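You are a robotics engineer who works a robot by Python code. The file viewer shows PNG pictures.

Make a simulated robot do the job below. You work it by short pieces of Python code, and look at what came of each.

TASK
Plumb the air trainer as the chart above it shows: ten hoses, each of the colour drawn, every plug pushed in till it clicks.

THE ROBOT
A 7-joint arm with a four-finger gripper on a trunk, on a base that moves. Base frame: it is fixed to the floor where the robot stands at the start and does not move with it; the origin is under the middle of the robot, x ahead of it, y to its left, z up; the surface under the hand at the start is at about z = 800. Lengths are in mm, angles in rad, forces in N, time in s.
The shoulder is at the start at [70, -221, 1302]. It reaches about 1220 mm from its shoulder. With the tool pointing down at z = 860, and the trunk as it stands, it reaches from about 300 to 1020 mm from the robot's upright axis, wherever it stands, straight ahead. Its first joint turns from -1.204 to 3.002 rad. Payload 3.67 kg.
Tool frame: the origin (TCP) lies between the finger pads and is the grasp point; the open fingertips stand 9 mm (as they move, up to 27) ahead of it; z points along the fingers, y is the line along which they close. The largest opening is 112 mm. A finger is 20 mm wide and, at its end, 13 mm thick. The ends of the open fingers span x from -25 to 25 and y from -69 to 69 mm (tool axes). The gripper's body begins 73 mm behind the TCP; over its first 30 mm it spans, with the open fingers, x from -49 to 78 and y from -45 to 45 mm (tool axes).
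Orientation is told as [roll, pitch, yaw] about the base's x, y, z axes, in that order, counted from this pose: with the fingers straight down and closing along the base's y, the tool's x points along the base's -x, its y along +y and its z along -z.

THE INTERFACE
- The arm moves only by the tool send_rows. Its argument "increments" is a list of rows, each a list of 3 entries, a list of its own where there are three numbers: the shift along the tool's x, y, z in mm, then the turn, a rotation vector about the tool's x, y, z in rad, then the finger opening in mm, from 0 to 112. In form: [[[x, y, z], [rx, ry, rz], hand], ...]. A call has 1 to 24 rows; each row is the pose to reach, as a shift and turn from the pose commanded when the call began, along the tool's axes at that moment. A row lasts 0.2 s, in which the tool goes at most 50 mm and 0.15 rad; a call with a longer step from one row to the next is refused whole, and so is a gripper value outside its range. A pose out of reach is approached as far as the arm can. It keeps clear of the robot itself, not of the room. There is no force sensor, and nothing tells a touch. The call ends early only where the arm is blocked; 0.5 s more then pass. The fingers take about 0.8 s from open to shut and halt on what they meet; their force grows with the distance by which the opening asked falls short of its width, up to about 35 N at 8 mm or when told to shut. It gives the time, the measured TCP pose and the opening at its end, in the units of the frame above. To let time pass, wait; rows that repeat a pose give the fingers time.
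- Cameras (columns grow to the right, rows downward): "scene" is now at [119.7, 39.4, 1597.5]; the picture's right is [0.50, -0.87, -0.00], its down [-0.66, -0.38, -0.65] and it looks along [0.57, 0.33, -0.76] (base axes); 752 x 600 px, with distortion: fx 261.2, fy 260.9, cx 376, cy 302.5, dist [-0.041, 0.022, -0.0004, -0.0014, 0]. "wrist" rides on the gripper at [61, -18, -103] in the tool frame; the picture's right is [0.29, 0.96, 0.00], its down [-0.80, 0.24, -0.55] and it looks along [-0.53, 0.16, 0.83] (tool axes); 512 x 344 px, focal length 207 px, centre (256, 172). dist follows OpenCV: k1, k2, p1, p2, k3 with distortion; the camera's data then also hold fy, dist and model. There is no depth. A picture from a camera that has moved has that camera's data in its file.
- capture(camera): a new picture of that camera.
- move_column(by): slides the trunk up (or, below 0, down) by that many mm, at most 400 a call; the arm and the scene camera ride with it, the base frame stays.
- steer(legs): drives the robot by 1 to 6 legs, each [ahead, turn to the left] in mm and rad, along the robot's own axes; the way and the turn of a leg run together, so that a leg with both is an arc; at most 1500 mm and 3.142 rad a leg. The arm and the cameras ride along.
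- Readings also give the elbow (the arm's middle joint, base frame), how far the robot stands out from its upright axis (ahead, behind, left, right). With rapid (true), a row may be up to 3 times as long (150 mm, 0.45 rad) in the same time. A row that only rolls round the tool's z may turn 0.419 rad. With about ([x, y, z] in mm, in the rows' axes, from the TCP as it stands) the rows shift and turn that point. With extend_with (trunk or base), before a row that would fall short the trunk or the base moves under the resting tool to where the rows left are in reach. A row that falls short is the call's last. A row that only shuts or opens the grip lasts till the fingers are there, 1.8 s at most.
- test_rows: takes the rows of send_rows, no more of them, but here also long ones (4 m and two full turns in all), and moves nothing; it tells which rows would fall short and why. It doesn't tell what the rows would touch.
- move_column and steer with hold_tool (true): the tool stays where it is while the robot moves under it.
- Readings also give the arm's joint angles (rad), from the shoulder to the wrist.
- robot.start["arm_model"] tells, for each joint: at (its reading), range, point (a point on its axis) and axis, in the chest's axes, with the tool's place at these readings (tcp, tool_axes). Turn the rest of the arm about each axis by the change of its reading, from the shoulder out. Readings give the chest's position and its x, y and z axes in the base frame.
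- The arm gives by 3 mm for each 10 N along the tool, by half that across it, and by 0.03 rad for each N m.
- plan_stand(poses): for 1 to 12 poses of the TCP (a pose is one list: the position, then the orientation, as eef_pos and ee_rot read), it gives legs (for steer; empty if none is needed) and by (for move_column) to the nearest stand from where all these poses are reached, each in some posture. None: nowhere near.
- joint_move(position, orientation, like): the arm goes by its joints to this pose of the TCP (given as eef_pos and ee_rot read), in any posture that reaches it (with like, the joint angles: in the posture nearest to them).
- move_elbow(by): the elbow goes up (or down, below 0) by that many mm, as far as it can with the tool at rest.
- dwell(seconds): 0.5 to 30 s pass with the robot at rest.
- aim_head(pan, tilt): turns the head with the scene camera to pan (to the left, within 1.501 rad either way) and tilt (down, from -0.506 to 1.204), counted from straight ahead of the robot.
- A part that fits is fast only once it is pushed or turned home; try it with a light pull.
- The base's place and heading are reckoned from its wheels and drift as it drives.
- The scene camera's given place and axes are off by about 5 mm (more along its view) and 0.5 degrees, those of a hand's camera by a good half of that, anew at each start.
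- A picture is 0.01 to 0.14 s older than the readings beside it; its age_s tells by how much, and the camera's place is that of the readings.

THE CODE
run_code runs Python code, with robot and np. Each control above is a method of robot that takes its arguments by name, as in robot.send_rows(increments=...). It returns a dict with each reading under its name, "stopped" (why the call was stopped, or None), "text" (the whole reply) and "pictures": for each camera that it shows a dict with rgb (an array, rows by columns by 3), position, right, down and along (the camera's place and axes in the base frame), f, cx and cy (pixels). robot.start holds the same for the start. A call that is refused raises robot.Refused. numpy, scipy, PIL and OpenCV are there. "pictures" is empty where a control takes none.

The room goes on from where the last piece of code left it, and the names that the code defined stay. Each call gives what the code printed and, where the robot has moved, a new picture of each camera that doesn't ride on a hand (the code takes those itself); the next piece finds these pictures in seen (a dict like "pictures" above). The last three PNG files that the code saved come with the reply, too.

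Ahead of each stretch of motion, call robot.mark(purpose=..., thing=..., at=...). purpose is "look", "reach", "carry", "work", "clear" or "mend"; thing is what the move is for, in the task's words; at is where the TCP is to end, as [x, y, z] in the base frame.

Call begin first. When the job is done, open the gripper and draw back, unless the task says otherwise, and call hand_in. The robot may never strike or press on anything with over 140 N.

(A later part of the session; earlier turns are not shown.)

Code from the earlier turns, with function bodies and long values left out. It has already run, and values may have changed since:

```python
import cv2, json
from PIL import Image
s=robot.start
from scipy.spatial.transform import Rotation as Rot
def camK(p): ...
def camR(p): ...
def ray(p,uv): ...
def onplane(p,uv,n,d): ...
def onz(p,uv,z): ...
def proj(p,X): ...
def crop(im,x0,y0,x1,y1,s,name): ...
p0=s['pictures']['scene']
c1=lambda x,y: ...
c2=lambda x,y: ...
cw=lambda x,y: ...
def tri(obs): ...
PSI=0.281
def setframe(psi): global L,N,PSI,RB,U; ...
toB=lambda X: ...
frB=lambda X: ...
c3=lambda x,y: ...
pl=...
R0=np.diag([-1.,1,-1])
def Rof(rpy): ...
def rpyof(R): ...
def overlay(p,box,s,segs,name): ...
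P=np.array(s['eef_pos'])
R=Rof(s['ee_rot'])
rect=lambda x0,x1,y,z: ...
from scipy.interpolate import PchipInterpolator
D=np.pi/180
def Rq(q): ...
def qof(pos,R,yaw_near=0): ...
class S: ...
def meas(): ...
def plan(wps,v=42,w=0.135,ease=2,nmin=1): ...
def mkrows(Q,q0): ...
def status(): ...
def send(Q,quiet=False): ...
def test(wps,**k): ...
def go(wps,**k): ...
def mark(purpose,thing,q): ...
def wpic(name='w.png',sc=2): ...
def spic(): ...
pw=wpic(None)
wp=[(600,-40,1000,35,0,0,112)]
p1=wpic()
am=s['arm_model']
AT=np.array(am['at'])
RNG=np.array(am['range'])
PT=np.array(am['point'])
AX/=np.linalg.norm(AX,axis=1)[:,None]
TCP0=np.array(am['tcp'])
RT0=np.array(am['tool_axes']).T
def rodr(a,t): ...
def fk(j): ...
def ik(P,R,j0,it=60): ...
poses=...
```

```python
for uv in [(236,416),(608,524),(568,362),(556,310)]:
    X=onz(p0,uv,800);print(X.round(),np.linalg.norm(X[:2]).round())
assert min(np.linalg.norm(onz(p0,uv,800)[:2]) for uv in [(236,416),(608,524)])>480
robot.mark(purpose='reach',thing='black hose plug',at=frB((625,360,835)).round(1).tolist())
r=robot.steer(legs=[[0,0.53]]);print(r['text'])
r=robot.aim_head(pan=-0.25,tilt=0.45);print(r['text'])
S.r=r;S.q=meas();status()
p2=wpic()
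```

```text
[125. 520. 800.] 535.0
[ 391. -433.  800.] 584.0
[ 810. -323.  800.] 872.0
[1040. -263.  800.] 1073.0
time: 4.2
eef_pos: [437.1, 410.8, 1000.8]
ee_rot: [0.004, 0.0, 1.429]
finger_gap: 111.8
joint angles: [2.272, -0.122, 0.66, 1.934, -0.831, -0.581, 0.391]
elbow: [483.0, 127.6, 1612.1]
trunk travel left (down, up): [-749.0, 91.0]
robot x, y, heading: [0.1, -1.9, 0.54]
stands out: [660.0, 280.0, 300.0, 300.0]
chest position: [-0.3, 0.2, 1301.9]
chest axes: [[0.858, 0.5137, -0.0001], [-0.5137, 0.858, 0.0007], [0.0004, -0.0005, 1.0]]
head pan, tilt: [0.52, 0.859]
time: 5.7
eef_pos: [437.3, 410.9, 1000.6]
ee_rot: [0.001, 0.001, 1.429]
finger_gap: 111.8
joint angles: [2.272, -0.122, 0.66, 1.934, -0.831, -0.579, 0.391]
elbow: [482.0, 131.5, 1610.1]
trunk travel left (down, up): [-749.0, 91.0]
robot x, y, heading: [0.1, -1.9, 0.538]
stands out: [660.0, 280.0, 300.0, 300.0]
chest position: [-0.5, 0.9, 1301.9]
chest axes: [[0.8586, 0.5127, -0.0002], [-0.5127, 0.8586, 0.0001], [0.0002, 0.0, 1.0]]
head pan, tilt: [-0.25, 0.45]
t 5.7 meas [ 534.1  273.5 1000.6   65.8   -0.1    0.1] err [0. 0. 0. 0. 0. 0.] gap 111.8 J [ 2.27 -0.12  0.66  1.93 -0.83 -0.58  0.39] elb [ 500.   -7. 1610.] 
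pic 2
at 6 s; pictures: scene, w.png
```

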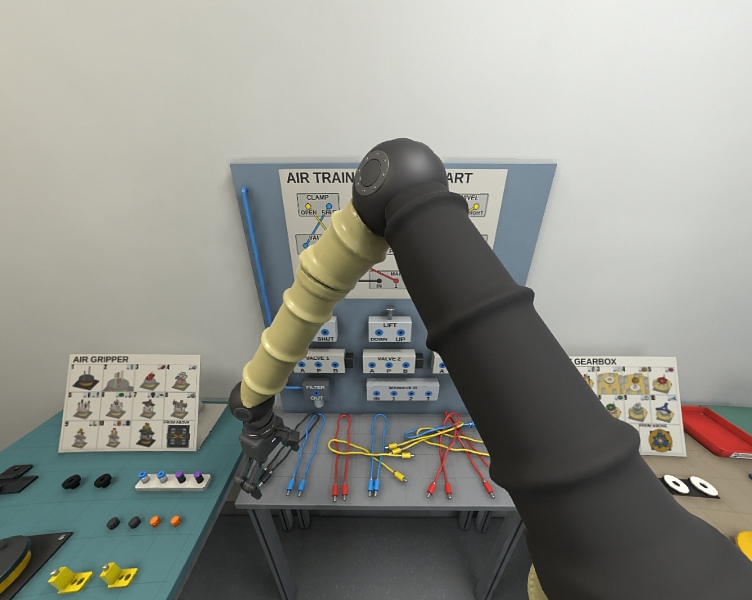

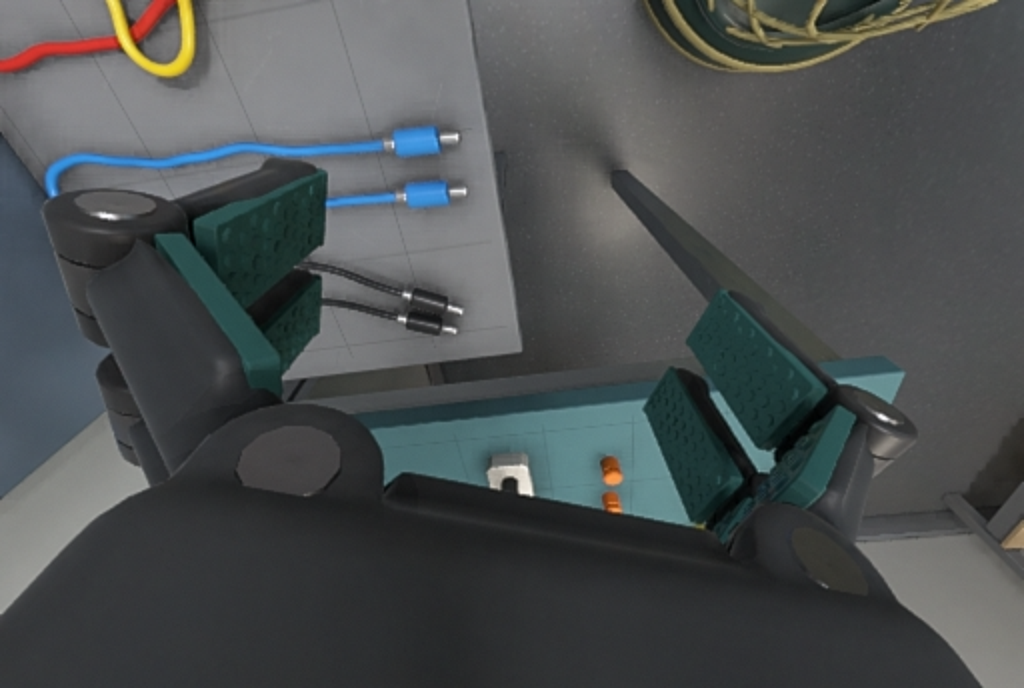

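```python
for q in [(463,311),(403,294),(457,331),(397,318)]: print(toB(onz(p2,cw(*q),808)))
wp=[(620,350,915,140,5,0,40)]
test(wp)
go(wp)
p3=wpic()
ps=spic()
P=p3['tcp'];R=p3['R'];c=proj(ps,P+R@[0,0,-90]).astype(int)
overlay(ps,(c[0]-55,c[1]-55,c[0]+55,c[1]+55),9,[(rect(-49,49,45,-73),(255,0,0)),(rect(-49,49,45,-103),(0,255,0)),(rect(-25,25,20,26),(255,255,0)),(P+np.array([[0,0,0],[0,0,-222]])@R.T,(255,0,255))],'crop.png');
```

```text
[587.175 368.044 808.   ]
[631.324 346.681 808.   ]
[595.925 386.167 808.   ]
[642.261 367.332 808.   ]
12 rows; every row is in reach
t 8.9 meas [620.2 350.7 914.3 140.2   4.9   0.2] err [ 0.2  0.7 -0.7  0.2 -0.1  0.2] gap 40.6 J [ 1.87 -0.    0.84  1.57 -1.1  -0.83 -0.92] elb [ 605.  -41. 1431.] 
pic 3
at 9 s; pictures: scene, w.png, crop.png
```

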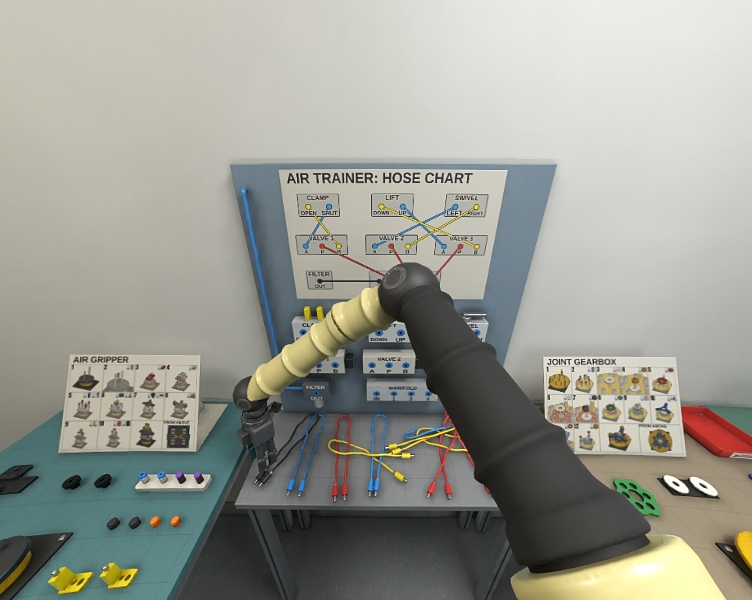

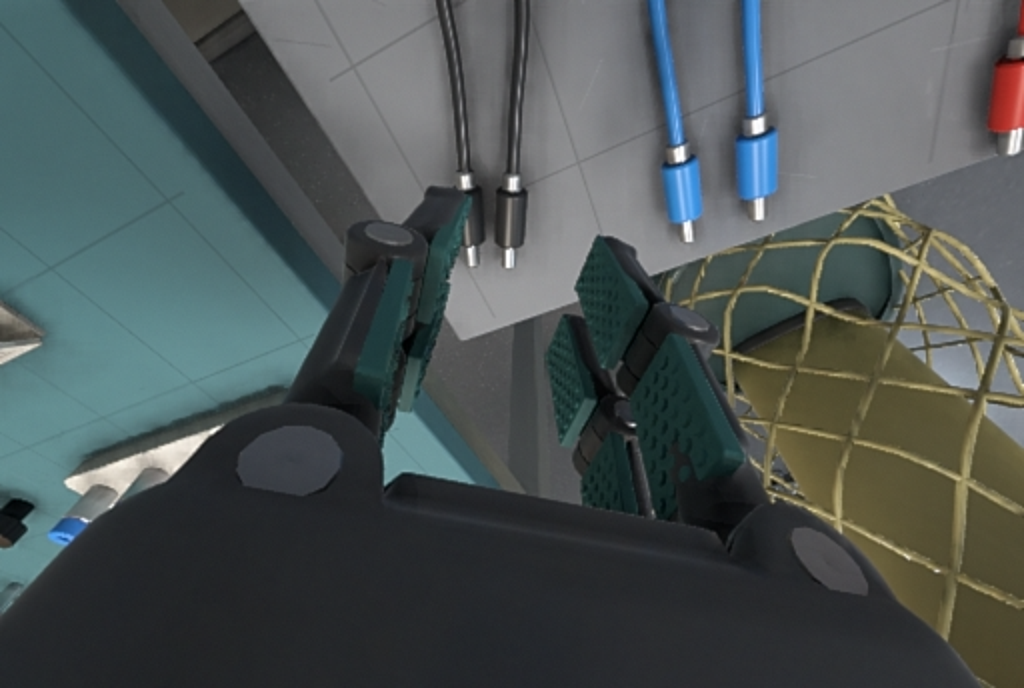

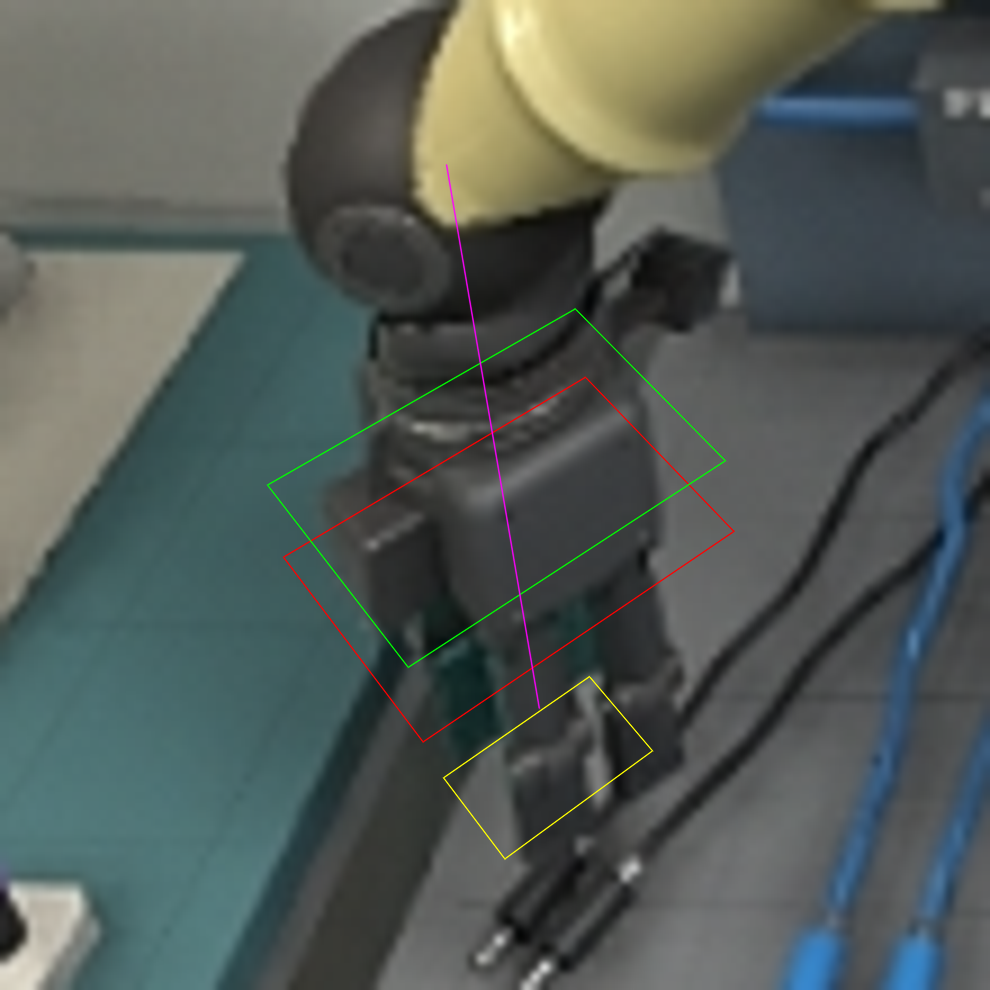

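```python
def zoom(p,box,s,name,segs=(),grid=10,gain=1.0):
    x0,y0,x1,y1=box
    x0=max(0,x0);y0=max(0,y0);x1=min(p['rgb'].shape[1],x1);y1=min(p['rgb'].shape[0],y1)
    pp=dict(p); pp['rgb']=(255*(p['rgb']/255.)**(1/gain)).astype(np.uint8)
    I=overlay(pp,(x0,y0,x1,y1),s,segs,None)
    if grid:
        for x in range(-(-x0//grid)*grid,x1,grid):
            X=int((x-x0+.5)*s);cv2.line(I,(X,0),(X,7),(255,255,255),1);cv2.putText(I,str(x),(X-12,19),0,0.38,(255,255,255),1)
        for y in range(-(-y0//grid)*grid,y1,grid):
            Y=int((y-y0+.5)*s);cv2.line(I,(0,Y),(7,Y),(255,255,255),1);cv2.putText(I,str(y),(9,Y+4),0,0.38,(255,255,255),1)
    if name: Image.fromarray(I).save(name)
    print('zoom',name,'origin',x0,y0,'scale',s)
    return I
def pads(p,zt):
    g=p['gap']/2;out=[]
    for sy in(-1,1):
        for a,b in((-25,-5),(5,25)):
            out.append((p['tcp']+np.array([[a,sy*g,zt-35],[a,sy*g,zt],[b,sy*g,zt],[b,sy*g,zt-35]])@p['R'].T,(255,255,0)))
    return out
zoom(p3,(200,40,400,220),6,'a.png',pads(p3,26.5),gain=1.3)
zoom(p2,(140,50,400,230),5,'b.png',pads(p2,9),gain=1.3);
```

```text
zoom a.png origin 200 40 scale 6
zoom b.png origin 140 50 scale 5
at 9 s; pictures: a.png, b.png
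```

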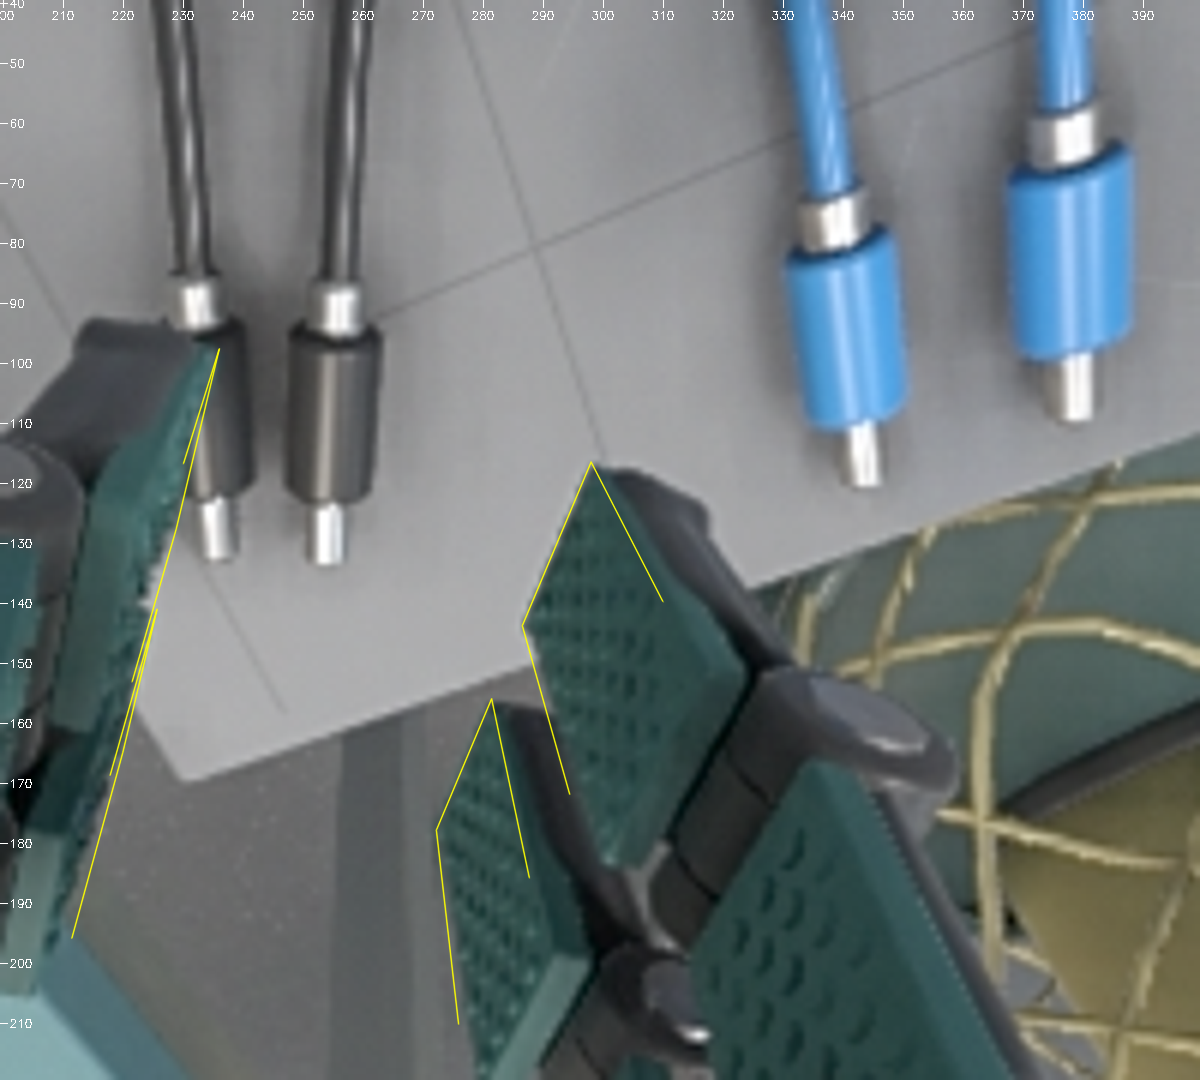

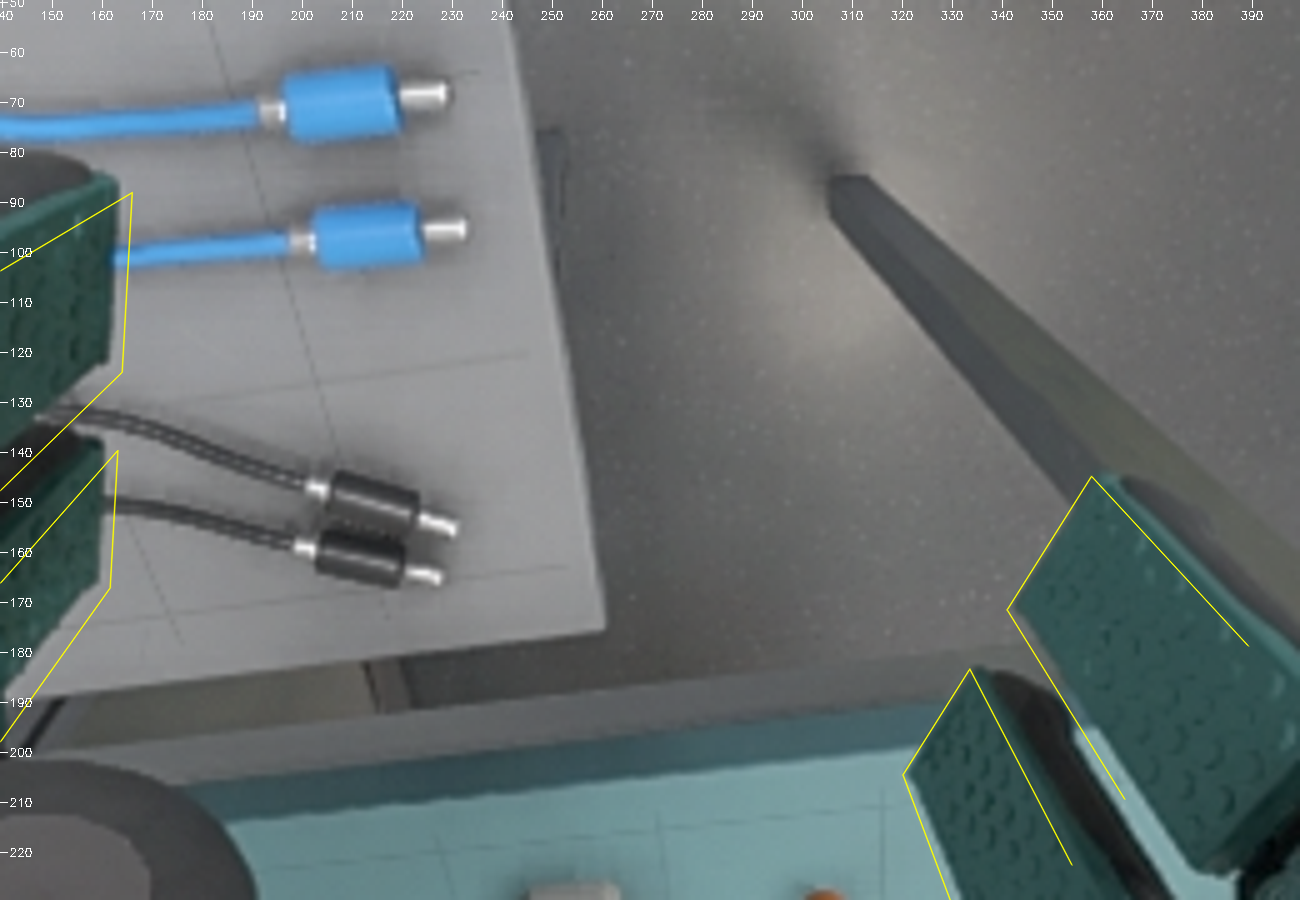

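```python
za=lambda x,y:(200+(x+.5)/6-.5,40+(y+.5)/6-.5)
zb=lambda x,y:(140+(x+.5)/5-.5,50+(y+.5)/5-.5)
F={'corner':((186,783),(606,629)),'grid':((535,248),(319,383)),'k2tip':((325,558),(457,528)),'k1tip':((217,553),(444,577)),'b1a':((865,480),(466,229)),'b1b':((1073,414),(447,93)),
'k2r':((340,287),(305,486)),'k1r':((194,283),(294,545)),'b1ar':((830,198),(288,243)),'b1br':((1064,112),(258,113))}
for k,(a,b) in F.items():
    X,e=tri([(p3,za(*a)),(p2,zb(*b))]);print(k,toB(X).round(1),e)
for a,b in [((737,209),(410,19)),((846,257),(473,191)),((959,224),(564,246)),((989,223),(579,263))]:
    X,e=tri([(pw,cw(*a)),(p1,cw(*b))]);print(toB(X).round(1),e)
for p in S.pics: print((p['R'].T@(p['position']-p['tcp'])).round(2),(p['R'].T@camR(p)).round(4).ravel())
```

```text
corner [544.8 422.1 796.7] [array([ 0.2, -0.2]), array([0.1, 0.2])]
grid [621.9 317.8 797.5] [array([ 0.2, -0.3]), array([0.1, 0.1])]
k2tip [587.8 369.5 806. ] [array([ 0.3, -0.4]), array([0.2, 0.3])]
k1tip [596.1 387.7 805.4] [array([ 0.3, -0.3]), array([0.1, 0.2])]
b1a [566.4 276.8 807.4] [array([ 0.4, -0.5]), array([0.3, 0.4])]
b1b [564.7 243.  806.8] [array([ 0.6, -0.5]), array([0.4, 0.4])]
k2r [631.8 347.4 808.6] [array([ 0.7, -0.9]), array([0.4, 0.5])]
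k1r [641.4 368.1 808.5] [array([ 0.8, -1.1]), array([0.4, 0.6])]
b1ar [615.3 274.3 808.6] [array([ 1.1, -1.4]), array([0.8, 0.8])]
b1br [613.7 241.5 808.2] [array([ 1.3, -1.4]), array([0.9, 0.8])]
[ 588.6 -142.3  811.3] [array([-0.2,  0.4]), array([ 0.5, -0.3])]
[621.9 -51.7 812.9] [array([-0.1,  0.3]), array([ 0.3, -0.1])]
[596.5  18.7 811.1] [array([ 0.2, -0.2]), array([-0.2,  0.1])]
[594.5  34.9 815.1] [array([ 0.1, -0.1]), array([-0.1,  0. ])]
[  61.1  -18.6 -102.8] [ 0.287 -0.797 -0.531  0.958  0.24   0.159  0.001 -0.554  0.832]
[  60.2   -16.31 -102.2 ] [ 0.286 -0.799 -0.529  0.958  0.238  0.158 -0.    -0.552  0.834]
[  60.11  -18.26 -103.16] [ 0.287 -0.798 -0.53   0.958  0.239  0.159 -0.    -0.553  0.833]
[  59.04  -18.   -102.91] [ 0.287 -0.798 -0.53   0.958  0.239  0.16  -0.001 -0.554  0.833]
at 9 s; pictures: none, as the robot has not moved
```

```python
from scipy.ndimage import map_coordinates, gaussian_filter
from scipy.optimize import minimize, least_squares
CAM_T=np.array([60.5,-18.,-103.]);CAM_R=np.mean([p['R'].T@camR(p) for p in S.pics],0);u_,_,v_=np.linalg.svd(CAM_R);CAM_R=u_@v_
DIM=dict(Lb=28.,Rb=8.,Lt=14.,Rt=4.,Lf=7.,Rf=4.5)
def axes_of(a):
    a=a/np.linalg.norm(a);b=np.cross([0,0,1.],a) if abs(a[2])<0.95 else np.cross([1.,0,0],a);b/=np.linalg.norm(b);return a,b,np.cross(a,b)
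def circ(c,a,r,n=24):
    a,b,d=axes_of(a);t=np.linspace(0,2*np.pi,n+1)[:,None];return c+r*(np.cos(t)*b+np.sin(t)*d)
def plugsegs(C,a,col=(0,255,0),dim=None):
    d=dim or DIM;h=d['Lb']/2
    return [(circ(C+a*h,a,d['Rb']),col),(circ(C-a*h,a,d['Rb']),col),(circ(C+a*(h+d['Lt']),a,d['Rt']),(255,0,255)),(circ(C-a*(h+d['Lf']),a,d['Rf']),(255,0,255))]
def chan(p,col):
    key='ch_'+col
    if key not in p:
        I=p['rgb'].astype(float);r,g,b=I[...,0],I[...,1],I[...,2]
        c={'b':b-r,'r':r-(g+b)/2,'y':(r+g)/2-b,'k':-(r+g+b)/3}[col];p[key]=gaussian_filter(c,0.5)
    return p[key]
def hull(p,C,a,h0,h1,r):
    uv=proj(p,np.vstack([circ(C+a*h0,a,r,32),circ(C+a*h1,a,r,32)])).astype(np.float32)
    H=cv2.convexHull(uv)[:,0].astype(float);H=np.vstack([H,H[:1]])
    d=np.r_[0,np.cumsum(np.linalg.norm(np.diff(H,axis=0),axis=1))];t=np.linspace(0,d[-1],120,endpoint=False)
    P=np.c_[np.interp(t,d,H[:,0]),np.interp(t,d,H[:,1])];T=np.roll(P,-1,0)-np.roll(P,1,0);Nn=np.c_[T[:,1],-T[:,0]];Nn/=np.linalg.norm(Nn,axis=1)[:,None]
    if ((P-P.mean(0))*Nn).sum()<0:Nn=-Nn
    return P,Nn
def samp(I,P): return map_coordinates(I,[P[:,1],P[:,0]],order=1,mode='nearest')
def escore(p,col,C,a,dim=None,w=1.0):
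    d=dim or DIM;P,Nn=hull(p,C,a,-d['Lb']/2,d['Lb']/2,d['Rb']);I=chan(p,col)
    return np.mean(samp(I,P-w*Nn)-samp(I,P+w*Nn))
def dirB(yaw,pitch=0): return frB([np.cos(yaw*D)*np.cos(pitch*D),np.sin(yaw*D)*np.cos(pitch*D),np.sin(pitch*D)])
def nm(f,x0,st):
    x0=np.array(x0,float);r=minimize(f,x0,method='Nelder-Mead',options=dict(initial_simplex=np.vstack([x0,x0+np.diag(st)]),xatol=0.02,fatol=0.005,maxiter=1500));return r.x,r.fun
for x0 in [(592,275.5,807,177),(591,242,807,179)]:
    def f(x):
        d=dict(DIM,Lb=x[4],Rb=x[5]);return -sum(escore(p,'b',frB(x[:3]),dirB(x[3]),d) for p in (p2,p3))
    x,v=nm(f,list(x0)+[28,8],[1,1,1,3,1,.5]);x,v=nm(f,x,[1,1,1,3,1,.5]);print(x,v)
def fitplug(pics,col,x0,z=None,free=False):
    z=ZP if z is None else z
    x=np.array(x0,float)
    for w in (2.5,1.0):
        x,v=nm(lambda x:-sum(escore(p,col,frB([x[0],x[1],z]),dirB(x[2]),w=w) for p in pics),x,[1.5,1.5,4])
    out=np.array([x[0],x[1],z,x[2],0.])
    if free:
        out,v=nm(lambda x:-sum(escore(p,col,frB(x[:3]),dirB(x[3],x[4])) for p in pics),out,[1,1,1.5,2,3])
    print('plug',out.round(1),'score',round(-v/len(pics),1));return out
def psegs(x,col=(0,255,0)): return plugsegs(frB(x[:3]),dirB(x[3],x[4]),col)
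ZP=807
k2=fitplug([p3],'k',(612,357,154));k1=fitplug([p2],'k',(621,377,156));ba=fitplug([p3],'b',(592,275,177));bb=fitplug([p3],'b',(591,242,179))
zoom(p3,(210,50,400,150),7,'a.png',psegs(k2)+psegs(k1)+psegs(ba)+psegs(bb),gain=1.3);
zoom(p2,(170,50,270,180),7,'b.png',psegs(k2)+psegs(k1)+psegs(ba)+psegs(bb),gain=1.3);
```

```text
[593.181 275.29  806.822 177.04   25.703   7.617] -136.2081482144095
[591.88  241.957 806.19  178.219  26.108   7.738] -133.84188107802646
plug [613.1 357.7 807.  154.4   0. ] score 38.0
plug [621.1 375.3 807.  159.9   0. ] score 39.9
plug [593.8 275.8 807.  177.2   0. ] score 57.8
plug [592.3 242.6 807.  178.2   0. ] score 58.9
zoom a.png origin 210 50 scale 7
zoom b.png origin 170 50 scale 7
at 9 s; pictures: a.png, b.png
```

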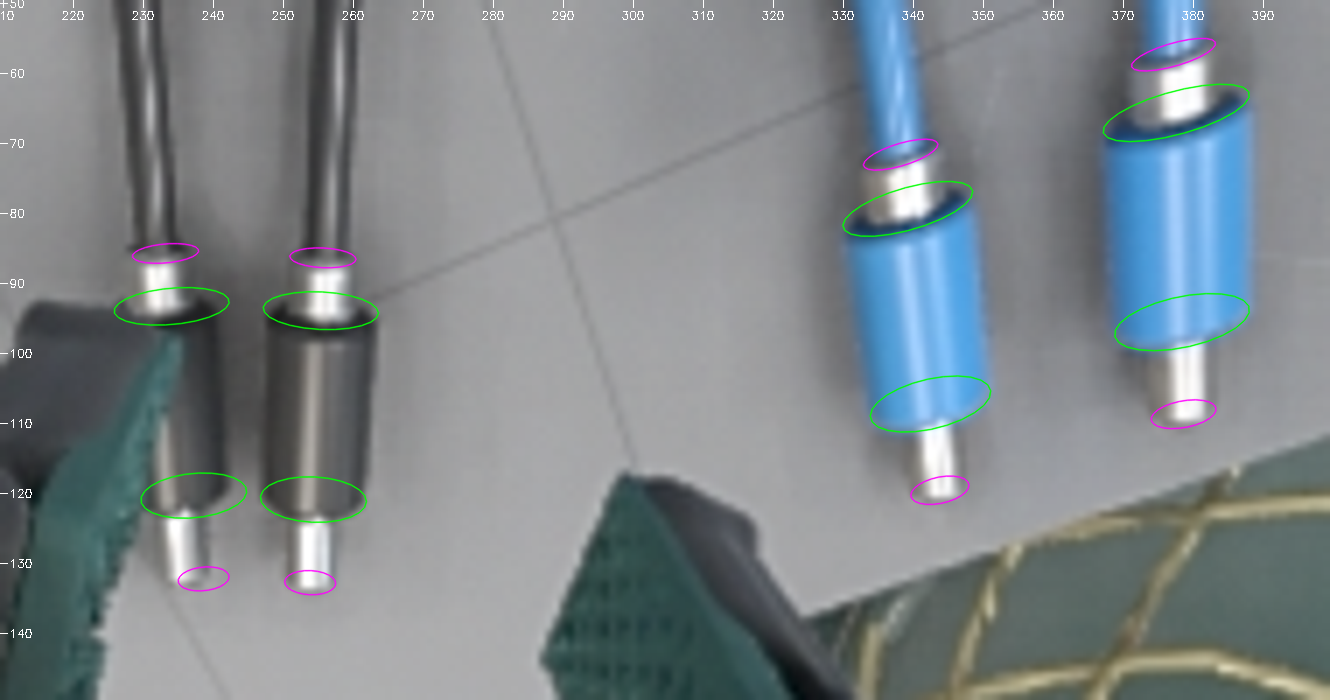

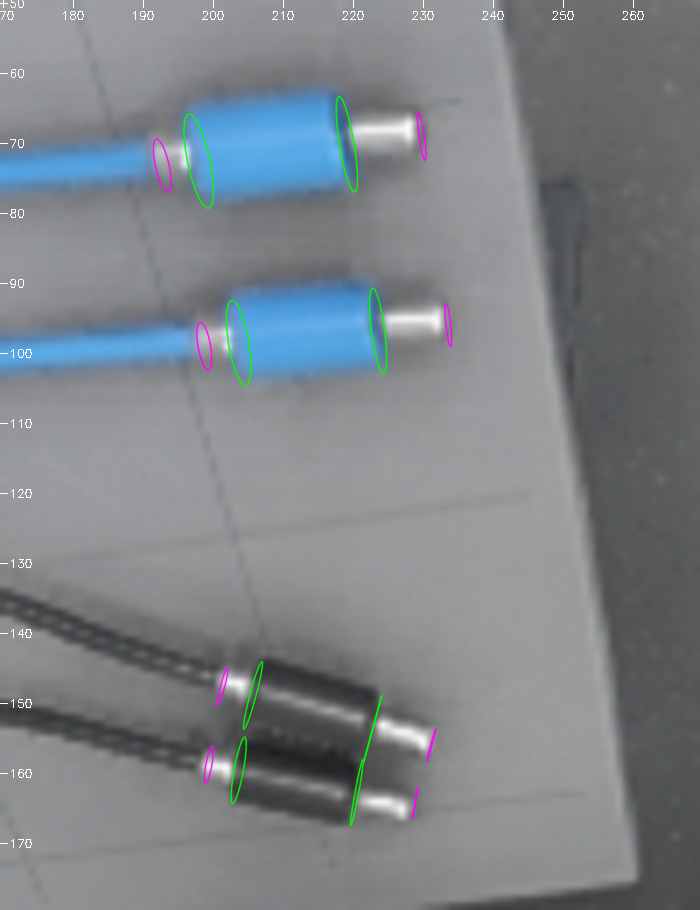

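```python
ZT=798.5;ZP=806.5;TH=6.5
def loc(x,X):
    d=toB(X)-x[:3];c,s_=np.cos(x[3]*D),np.sin(x[3]*D);return np.array([d[0]*c+d[1]*s_,-d[0]*s_+d[1]*c,d[2]])
def gripq(x,fw=0,side=0,up=0,g=24,th=None,roll=0,dyaw=0):
    th=TH if th is None else th
    c,s_=np.cos(x[3]*D),np.sin(x[3]*D);f=fw-(25*np.cos(th*D)+24.3*np.sin(th*D))
    return np.array([x[0]+f*c-side*s_,x[1]+f*s_+side*c,ZT+26.5*np.cos(th*D)+25*np.sin(th*D)+up,x[3]+dyaw,th,roll,g])
k2=fitplug([p3],'k',(612,357,154))
for uv in [(256,86),(257,60),(259,30),(261,0),(232,85),(230.5,60),(227,30),(222,0)]: print(uv,loc(k2,onz(p3,uv,803)).round(1))
def fingsegs(q,col=(255,255,0),t=13):
    P=frB(q[:3]);R=Rq(q);g=q[6]/2;out=[]
    for sy in(-1,1):
        for a,b in((-25,-5),(5,25)):
            out.append((P+np.array([[a,sy*g,26.5],[b,sy*g,26.5],[b,sy*(g+t),26.5],[a,sy*(g+t),26.5],[a,sy*g,26.5]])@R.T,col))
    return out
qa=gripq(k2,fw=-23,side=2,g=13)
print(qa)
zoom(p3,(190,0,330,150),7,'a.png',psegs(k2)+fingsegs(qa)+fingsegs(gripq(k2,g=20),(255,0,0)),gain=1.3);
```

```text
plug [612.9 357.8 806.5 154.5   0. ] score 38.3
(256, 86) [-20.4   0.3  -3.5]
(257, 60) [-42.9   0.3  -3.5]
(259, 30) [-65.3   1.   -3.5]
(261, 0) [-84.6   1.6  -3.5]
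(232, 85) [-20.2 -22.9  -3.5]
(230.5, 60) [-41.8 -23.6  -3.5]
(227, 30) [-64.2 -25.7  -3.5]
(222, 0) [-83.3 -28.7  -3.5]
[657.66  334.194 827.66  154.47    6.5     0.     13.   ]
zoom a.png origin 190 0 scale 7
at 9 s; pictures: a.png
```

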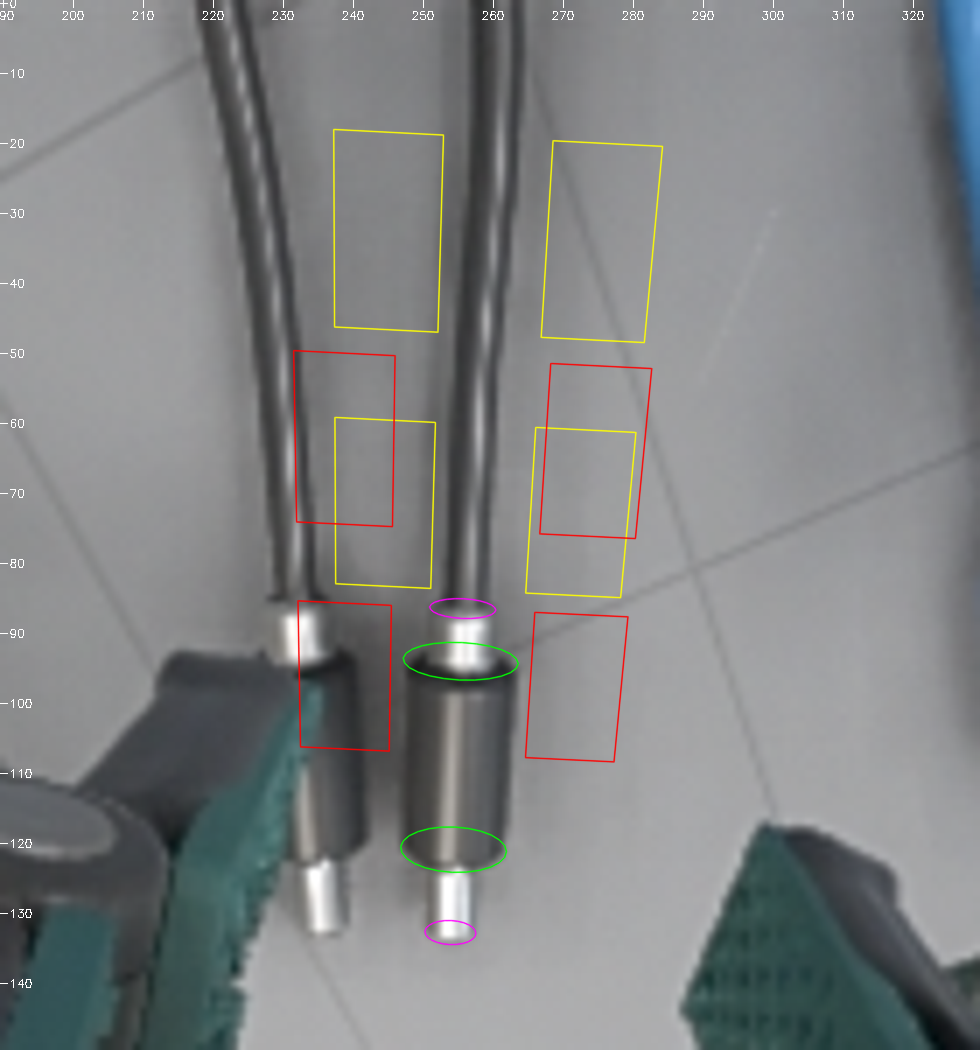

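```python
DIM['Lb']=27.5
qa=gripq(k2,fw=-20,side=1.5,g=13,up=0.8)
go([gripq(k2,fw=-20,side=1.5,g=13,up=30),qa],v=25)
pa=wpic(None)
mark('work','neighbouring black plug, eased aside',qa)
q=gripq(k2,fw=-20,side=0,g=44,up=0.8)
send([q])
pb=wpic(None)
Image.fromarray(np.hstack([zoom(p,(190,90,330,250),5,None,psegs(k2),gain=1.3) for p in (pa,pb)])).save('a.png')
```

```text
t 10.4 meas [654.3 337.1 830.3 154.3   6.5  -0.1] err [-0.8  1.1  1.8 -0.2  0.  -0.1] gap 12.4 J [ 1.71  0.02  0.84  1.44 -1.14 -0.84 -1.27] elb [ 621.  -49. 1343.] 
pic 4
t 11.2 meas [655.7 337.7 828.8 154.5   6.4  -0.2] err [-0.1  0.4  0.3  0.  -0.1 -0.2] gap 43.5 J [ 1.71  0.02  0.84  1.44 -1.14 -0.84 -1.27] elb [ 621.  -45. 1349.] 
pic 5
zoom None origin 190 90 scale 5
zoom None origin 190 90 scale 5
at 11 s; pictures: scene, a.png
```

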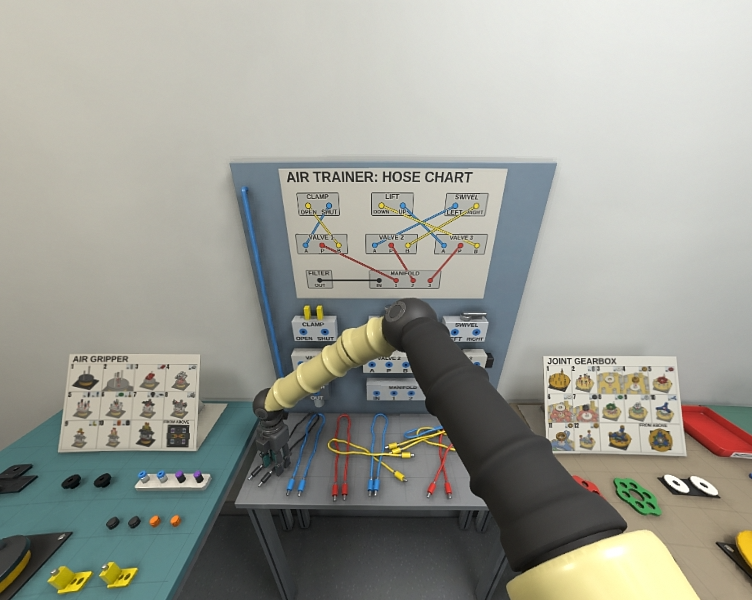

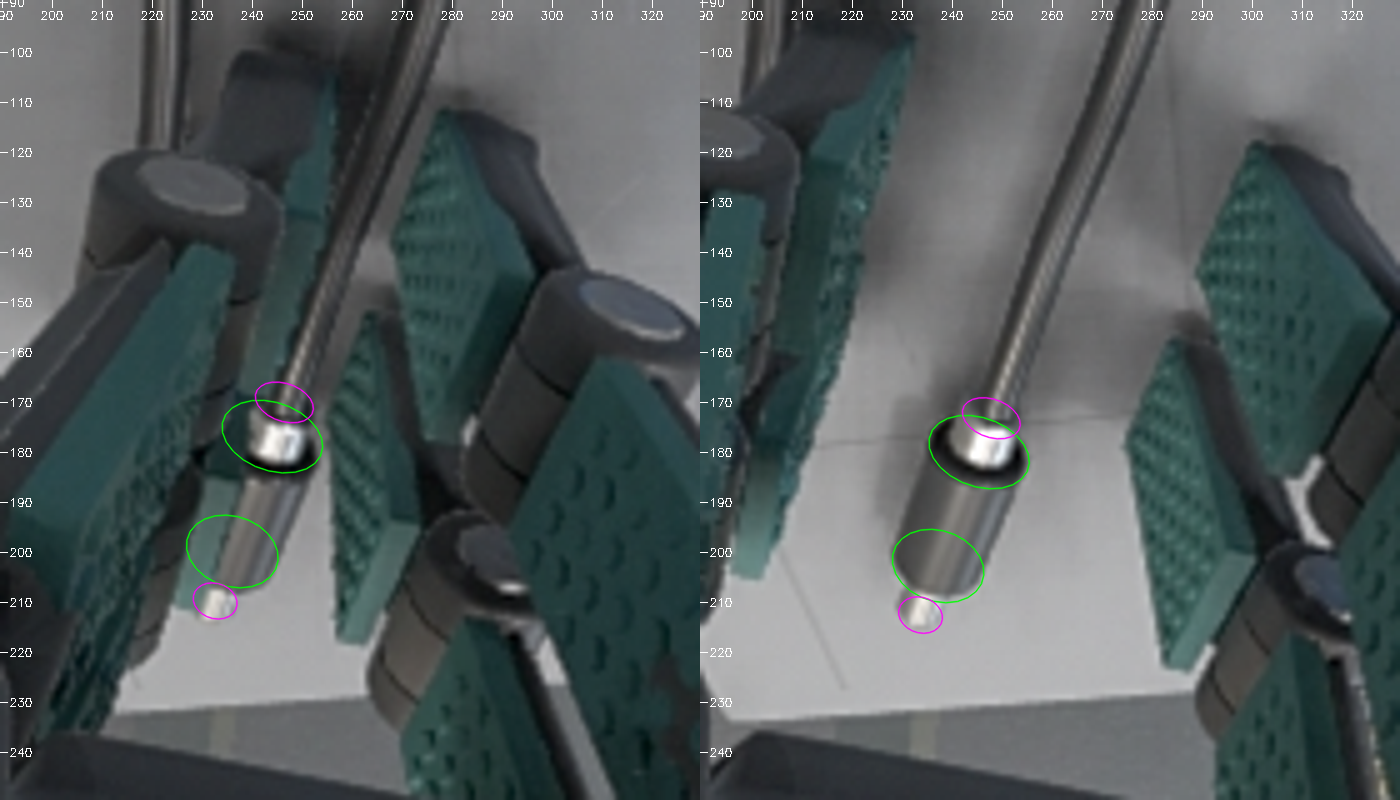

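```python
k2=fitplug([p3,pb],'k',k2[[0,1,3]])
q=gripq(k2,g=22,up=-1.0)
mark('reach','black hose plug',q)
send([gripq(k2,fw=-17,g=22,up=0.8),gripq(k2,fw=-8,g=22,up=0.8),gripq(k2,fw=-2,g=22,up=0.5),q])
pa=wpic(None)
q[6]=0
send([q])
pb=wpic(None)
Image.fromarray(np.hstack([zoom(p,(200,100,320,240),6,None,psegs(k2),gain=1.3) for p in (pa,pb)])).save('a.png')
```

```text
plug [613.5 357.6 806.5 154.4   0. ] score 39.6
t 12.3 meas [640.6 344.5 829.8 154.4   6.1   0.1] err [ 2.2 -1.2  3.1  0.1 -0.4  0.1] gap 21.3 J [ 1.71  0.    0.84  1.45 -1.16 -0.84 -1.23] elb [ 619.  -38. 1347.] 
pic 6
t 13.3 meas [637.9 345.8 829.2 154.4   6.2   0. ] err [-0.5  0.1  2.5 -0.  -0.3  0. ] gap 15.9 J [ 1.71  0.    0.84  1.45 -1.16 -0.84 -1.23] elb [ 619.  -38. 1348.] 
pic 7
zoom None origin 200 100 scale 6
zoom None origin 200 100 scale 6
at 13 s; pictures: scene, a.png
```

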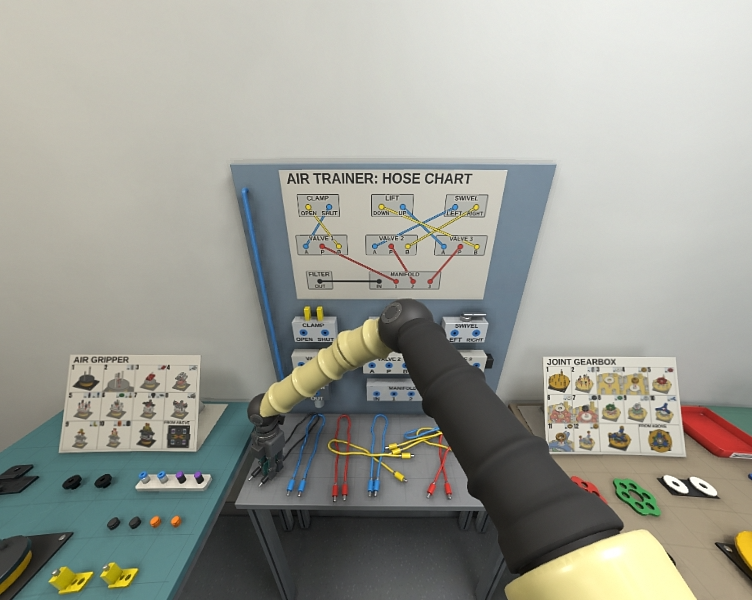

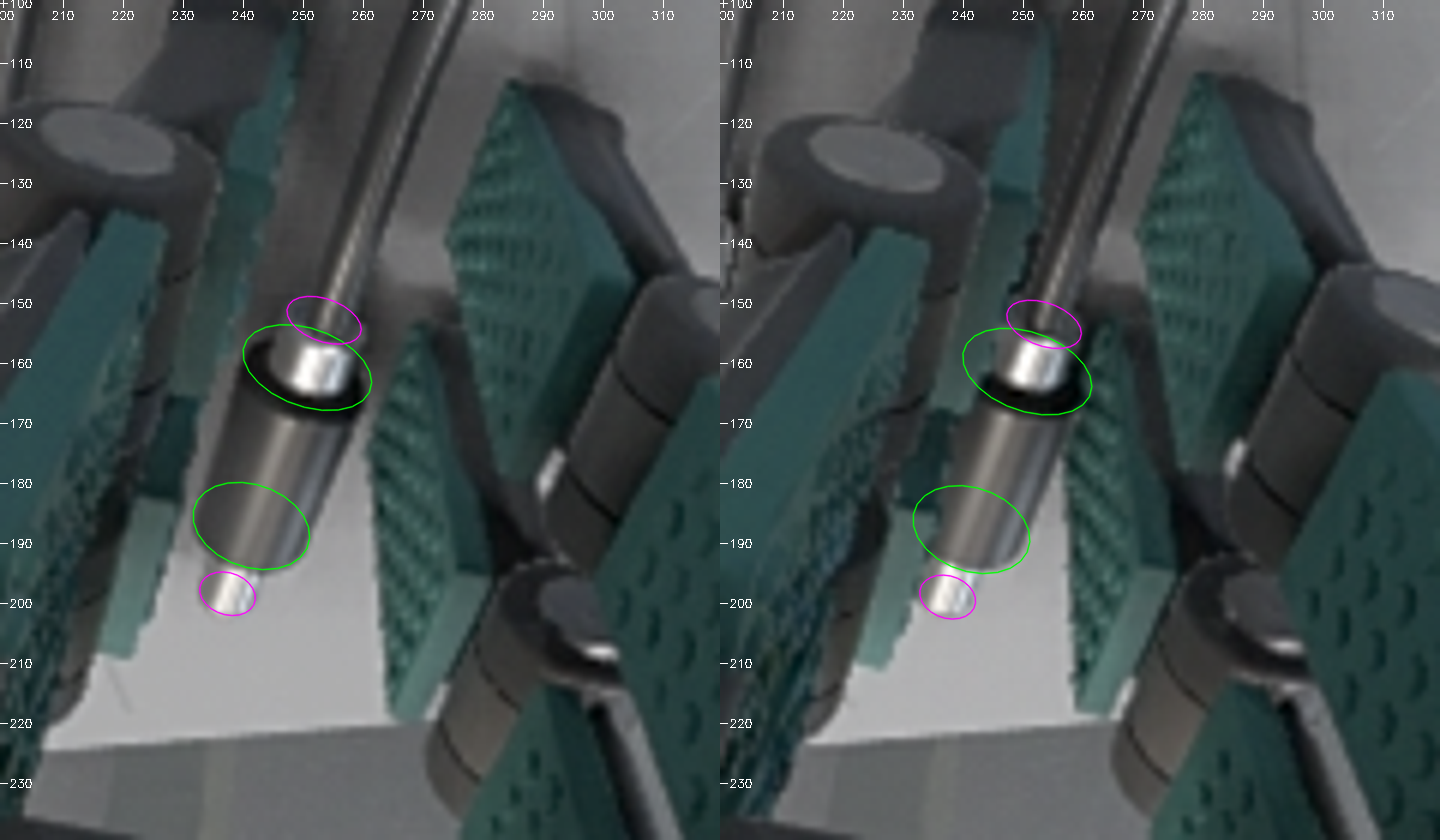

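```python
ZT=800.;ZP=808.
def toolcam(p):
    t={k:v for k,v in p.items()};t['position']=CAM_T.copy();t['right'],t['down'],t['along']=CAM_R.T;return t
def hand_axis(pitch): return np.array([-np.cos(pitch*D),0,np.sin(pitch*D)])
def fithand0(p,col):
    # plug still lying on the table between the shut fingers: axis level, 8 mm up
    th=p['q'][4];t=toolcam(p);a=hand_axis(th)
    def C(x): return np.array([x[0],x[1],26.5+(25-x[0])*np.tan(th*D)-8/np.cos(th*D)])
    x=[-25,0]
    for w in(2.5,1):x,v=nm(lambda x:-escore(t,col,C(x),a,w=w)+0.5*x[1]**2,x,[1.5,.5])
    S.hand=np.r_[C(x),th];print('in hand',S.hand.round(1),round(-v,1));return S.hand
def hsegs(p,h=None,col=(0,255,0)):
    h=S.hand if h is None else h;return plugsegs(h[:3],hand_axis(h[3]),col)
def hzoom(p,h=None,name=None,s=7): return zoom(toolcam(p),(215,135,290,225),s,name,hsegs(p,h),gain=1.3)
fithand0(pb,'k');p_grip=pb
wp=[(640,340,880,148,TH,0,0),(650,310,960,90,TH,0,0),(690,270,1015,10,TH,0,0)]
test(wp)
mark('carry','black hose plug to FILTER OUT',(785,240,966))
go(wp)
pa=wpic()
Image.fromarray(np.hstack([hzoom(p) for p in (p_grip,pa)])).save('a.png')
```

```text
in hand [-23.9  -1.1  23.8   6.2] 18.5
21 rows; every row is in reach
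t 17.8 meas [ 690.1  270.1 1014.7   10.2    6.2   -0.1] err [ 0.1  0.1 -0.3  0.2 -0.3 -0.1] gap 15.9 J [ 2.28 -0.19  0.44  1.7  -0.54 -0.55  0.96] elb [ 486.   18. 1606.] 
pic 8
zoom None origin 215 135 scale 7
zoom None origin 215 135 scale 7
at 18 s; pictures: scene, w.png, a.png
```

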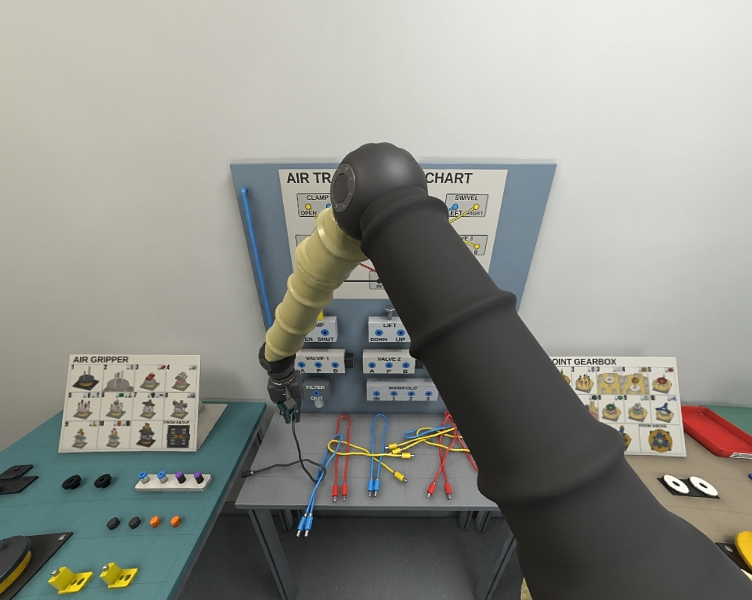

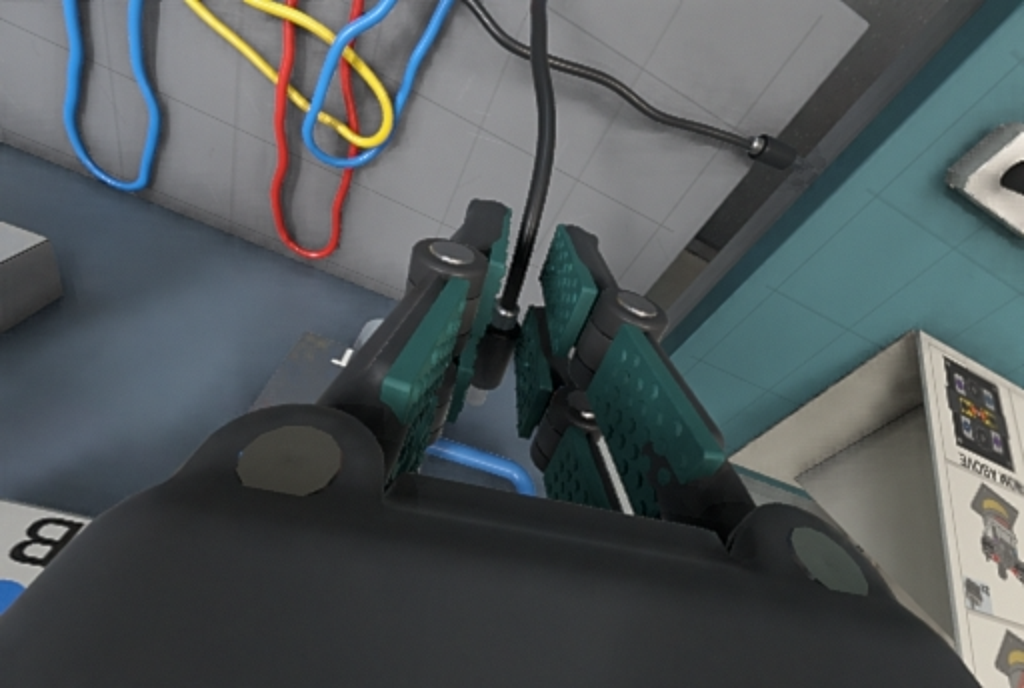

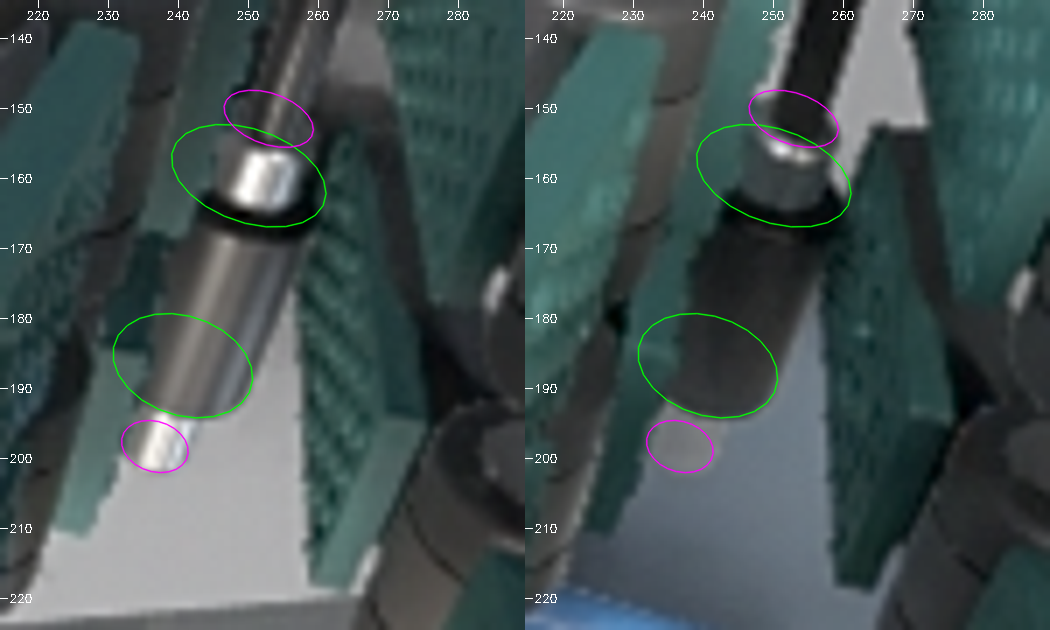

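```python
ps=spic()
zoom(ps,(225,380,385,550),7,'a.png',gain=1.3);
for uv in [(298,536),(306,536),(302,520),(310,520),(322,478),(338,437),(245,474),(318,482)]: print(uv,toB(onz(ps,uv,805)).round())
for uv in [(340,165),(310,125),(390,0),(450,0),(465,0),(760,150),(800,160),(868,28)]: print(uv,toB(onz(pa,cw(*uv),805)).round())
```

```text
zoom a.png origin 225 380 scale 7
(298, 536) [474. 216. 805.]
(306, 536) [474. 195. 805.]
(302, 520) [508. 215. 805.]
(310, 520) [509. 193. 805.]
(322, 478) [618. 182. 805.]
(338, 437) [760. 152. 805.]
(245, 474) [627. 424. 805.]
(318, 482) [606. 192. 805.]
(340, 165) [763. 162. 805.]
(310, 125) [747. 138. 805.]
(390, 0) [658. 169. 805.]
(450, 0) [643. 199. 805.]
(465, 0) [639. 207. 805.]
(760, 150) [620. 417. 805.]
(800, 160) [612. 446. 805.]
(868, 28) [545. 419. 805.]
at 18 s; pictures: a.png
```

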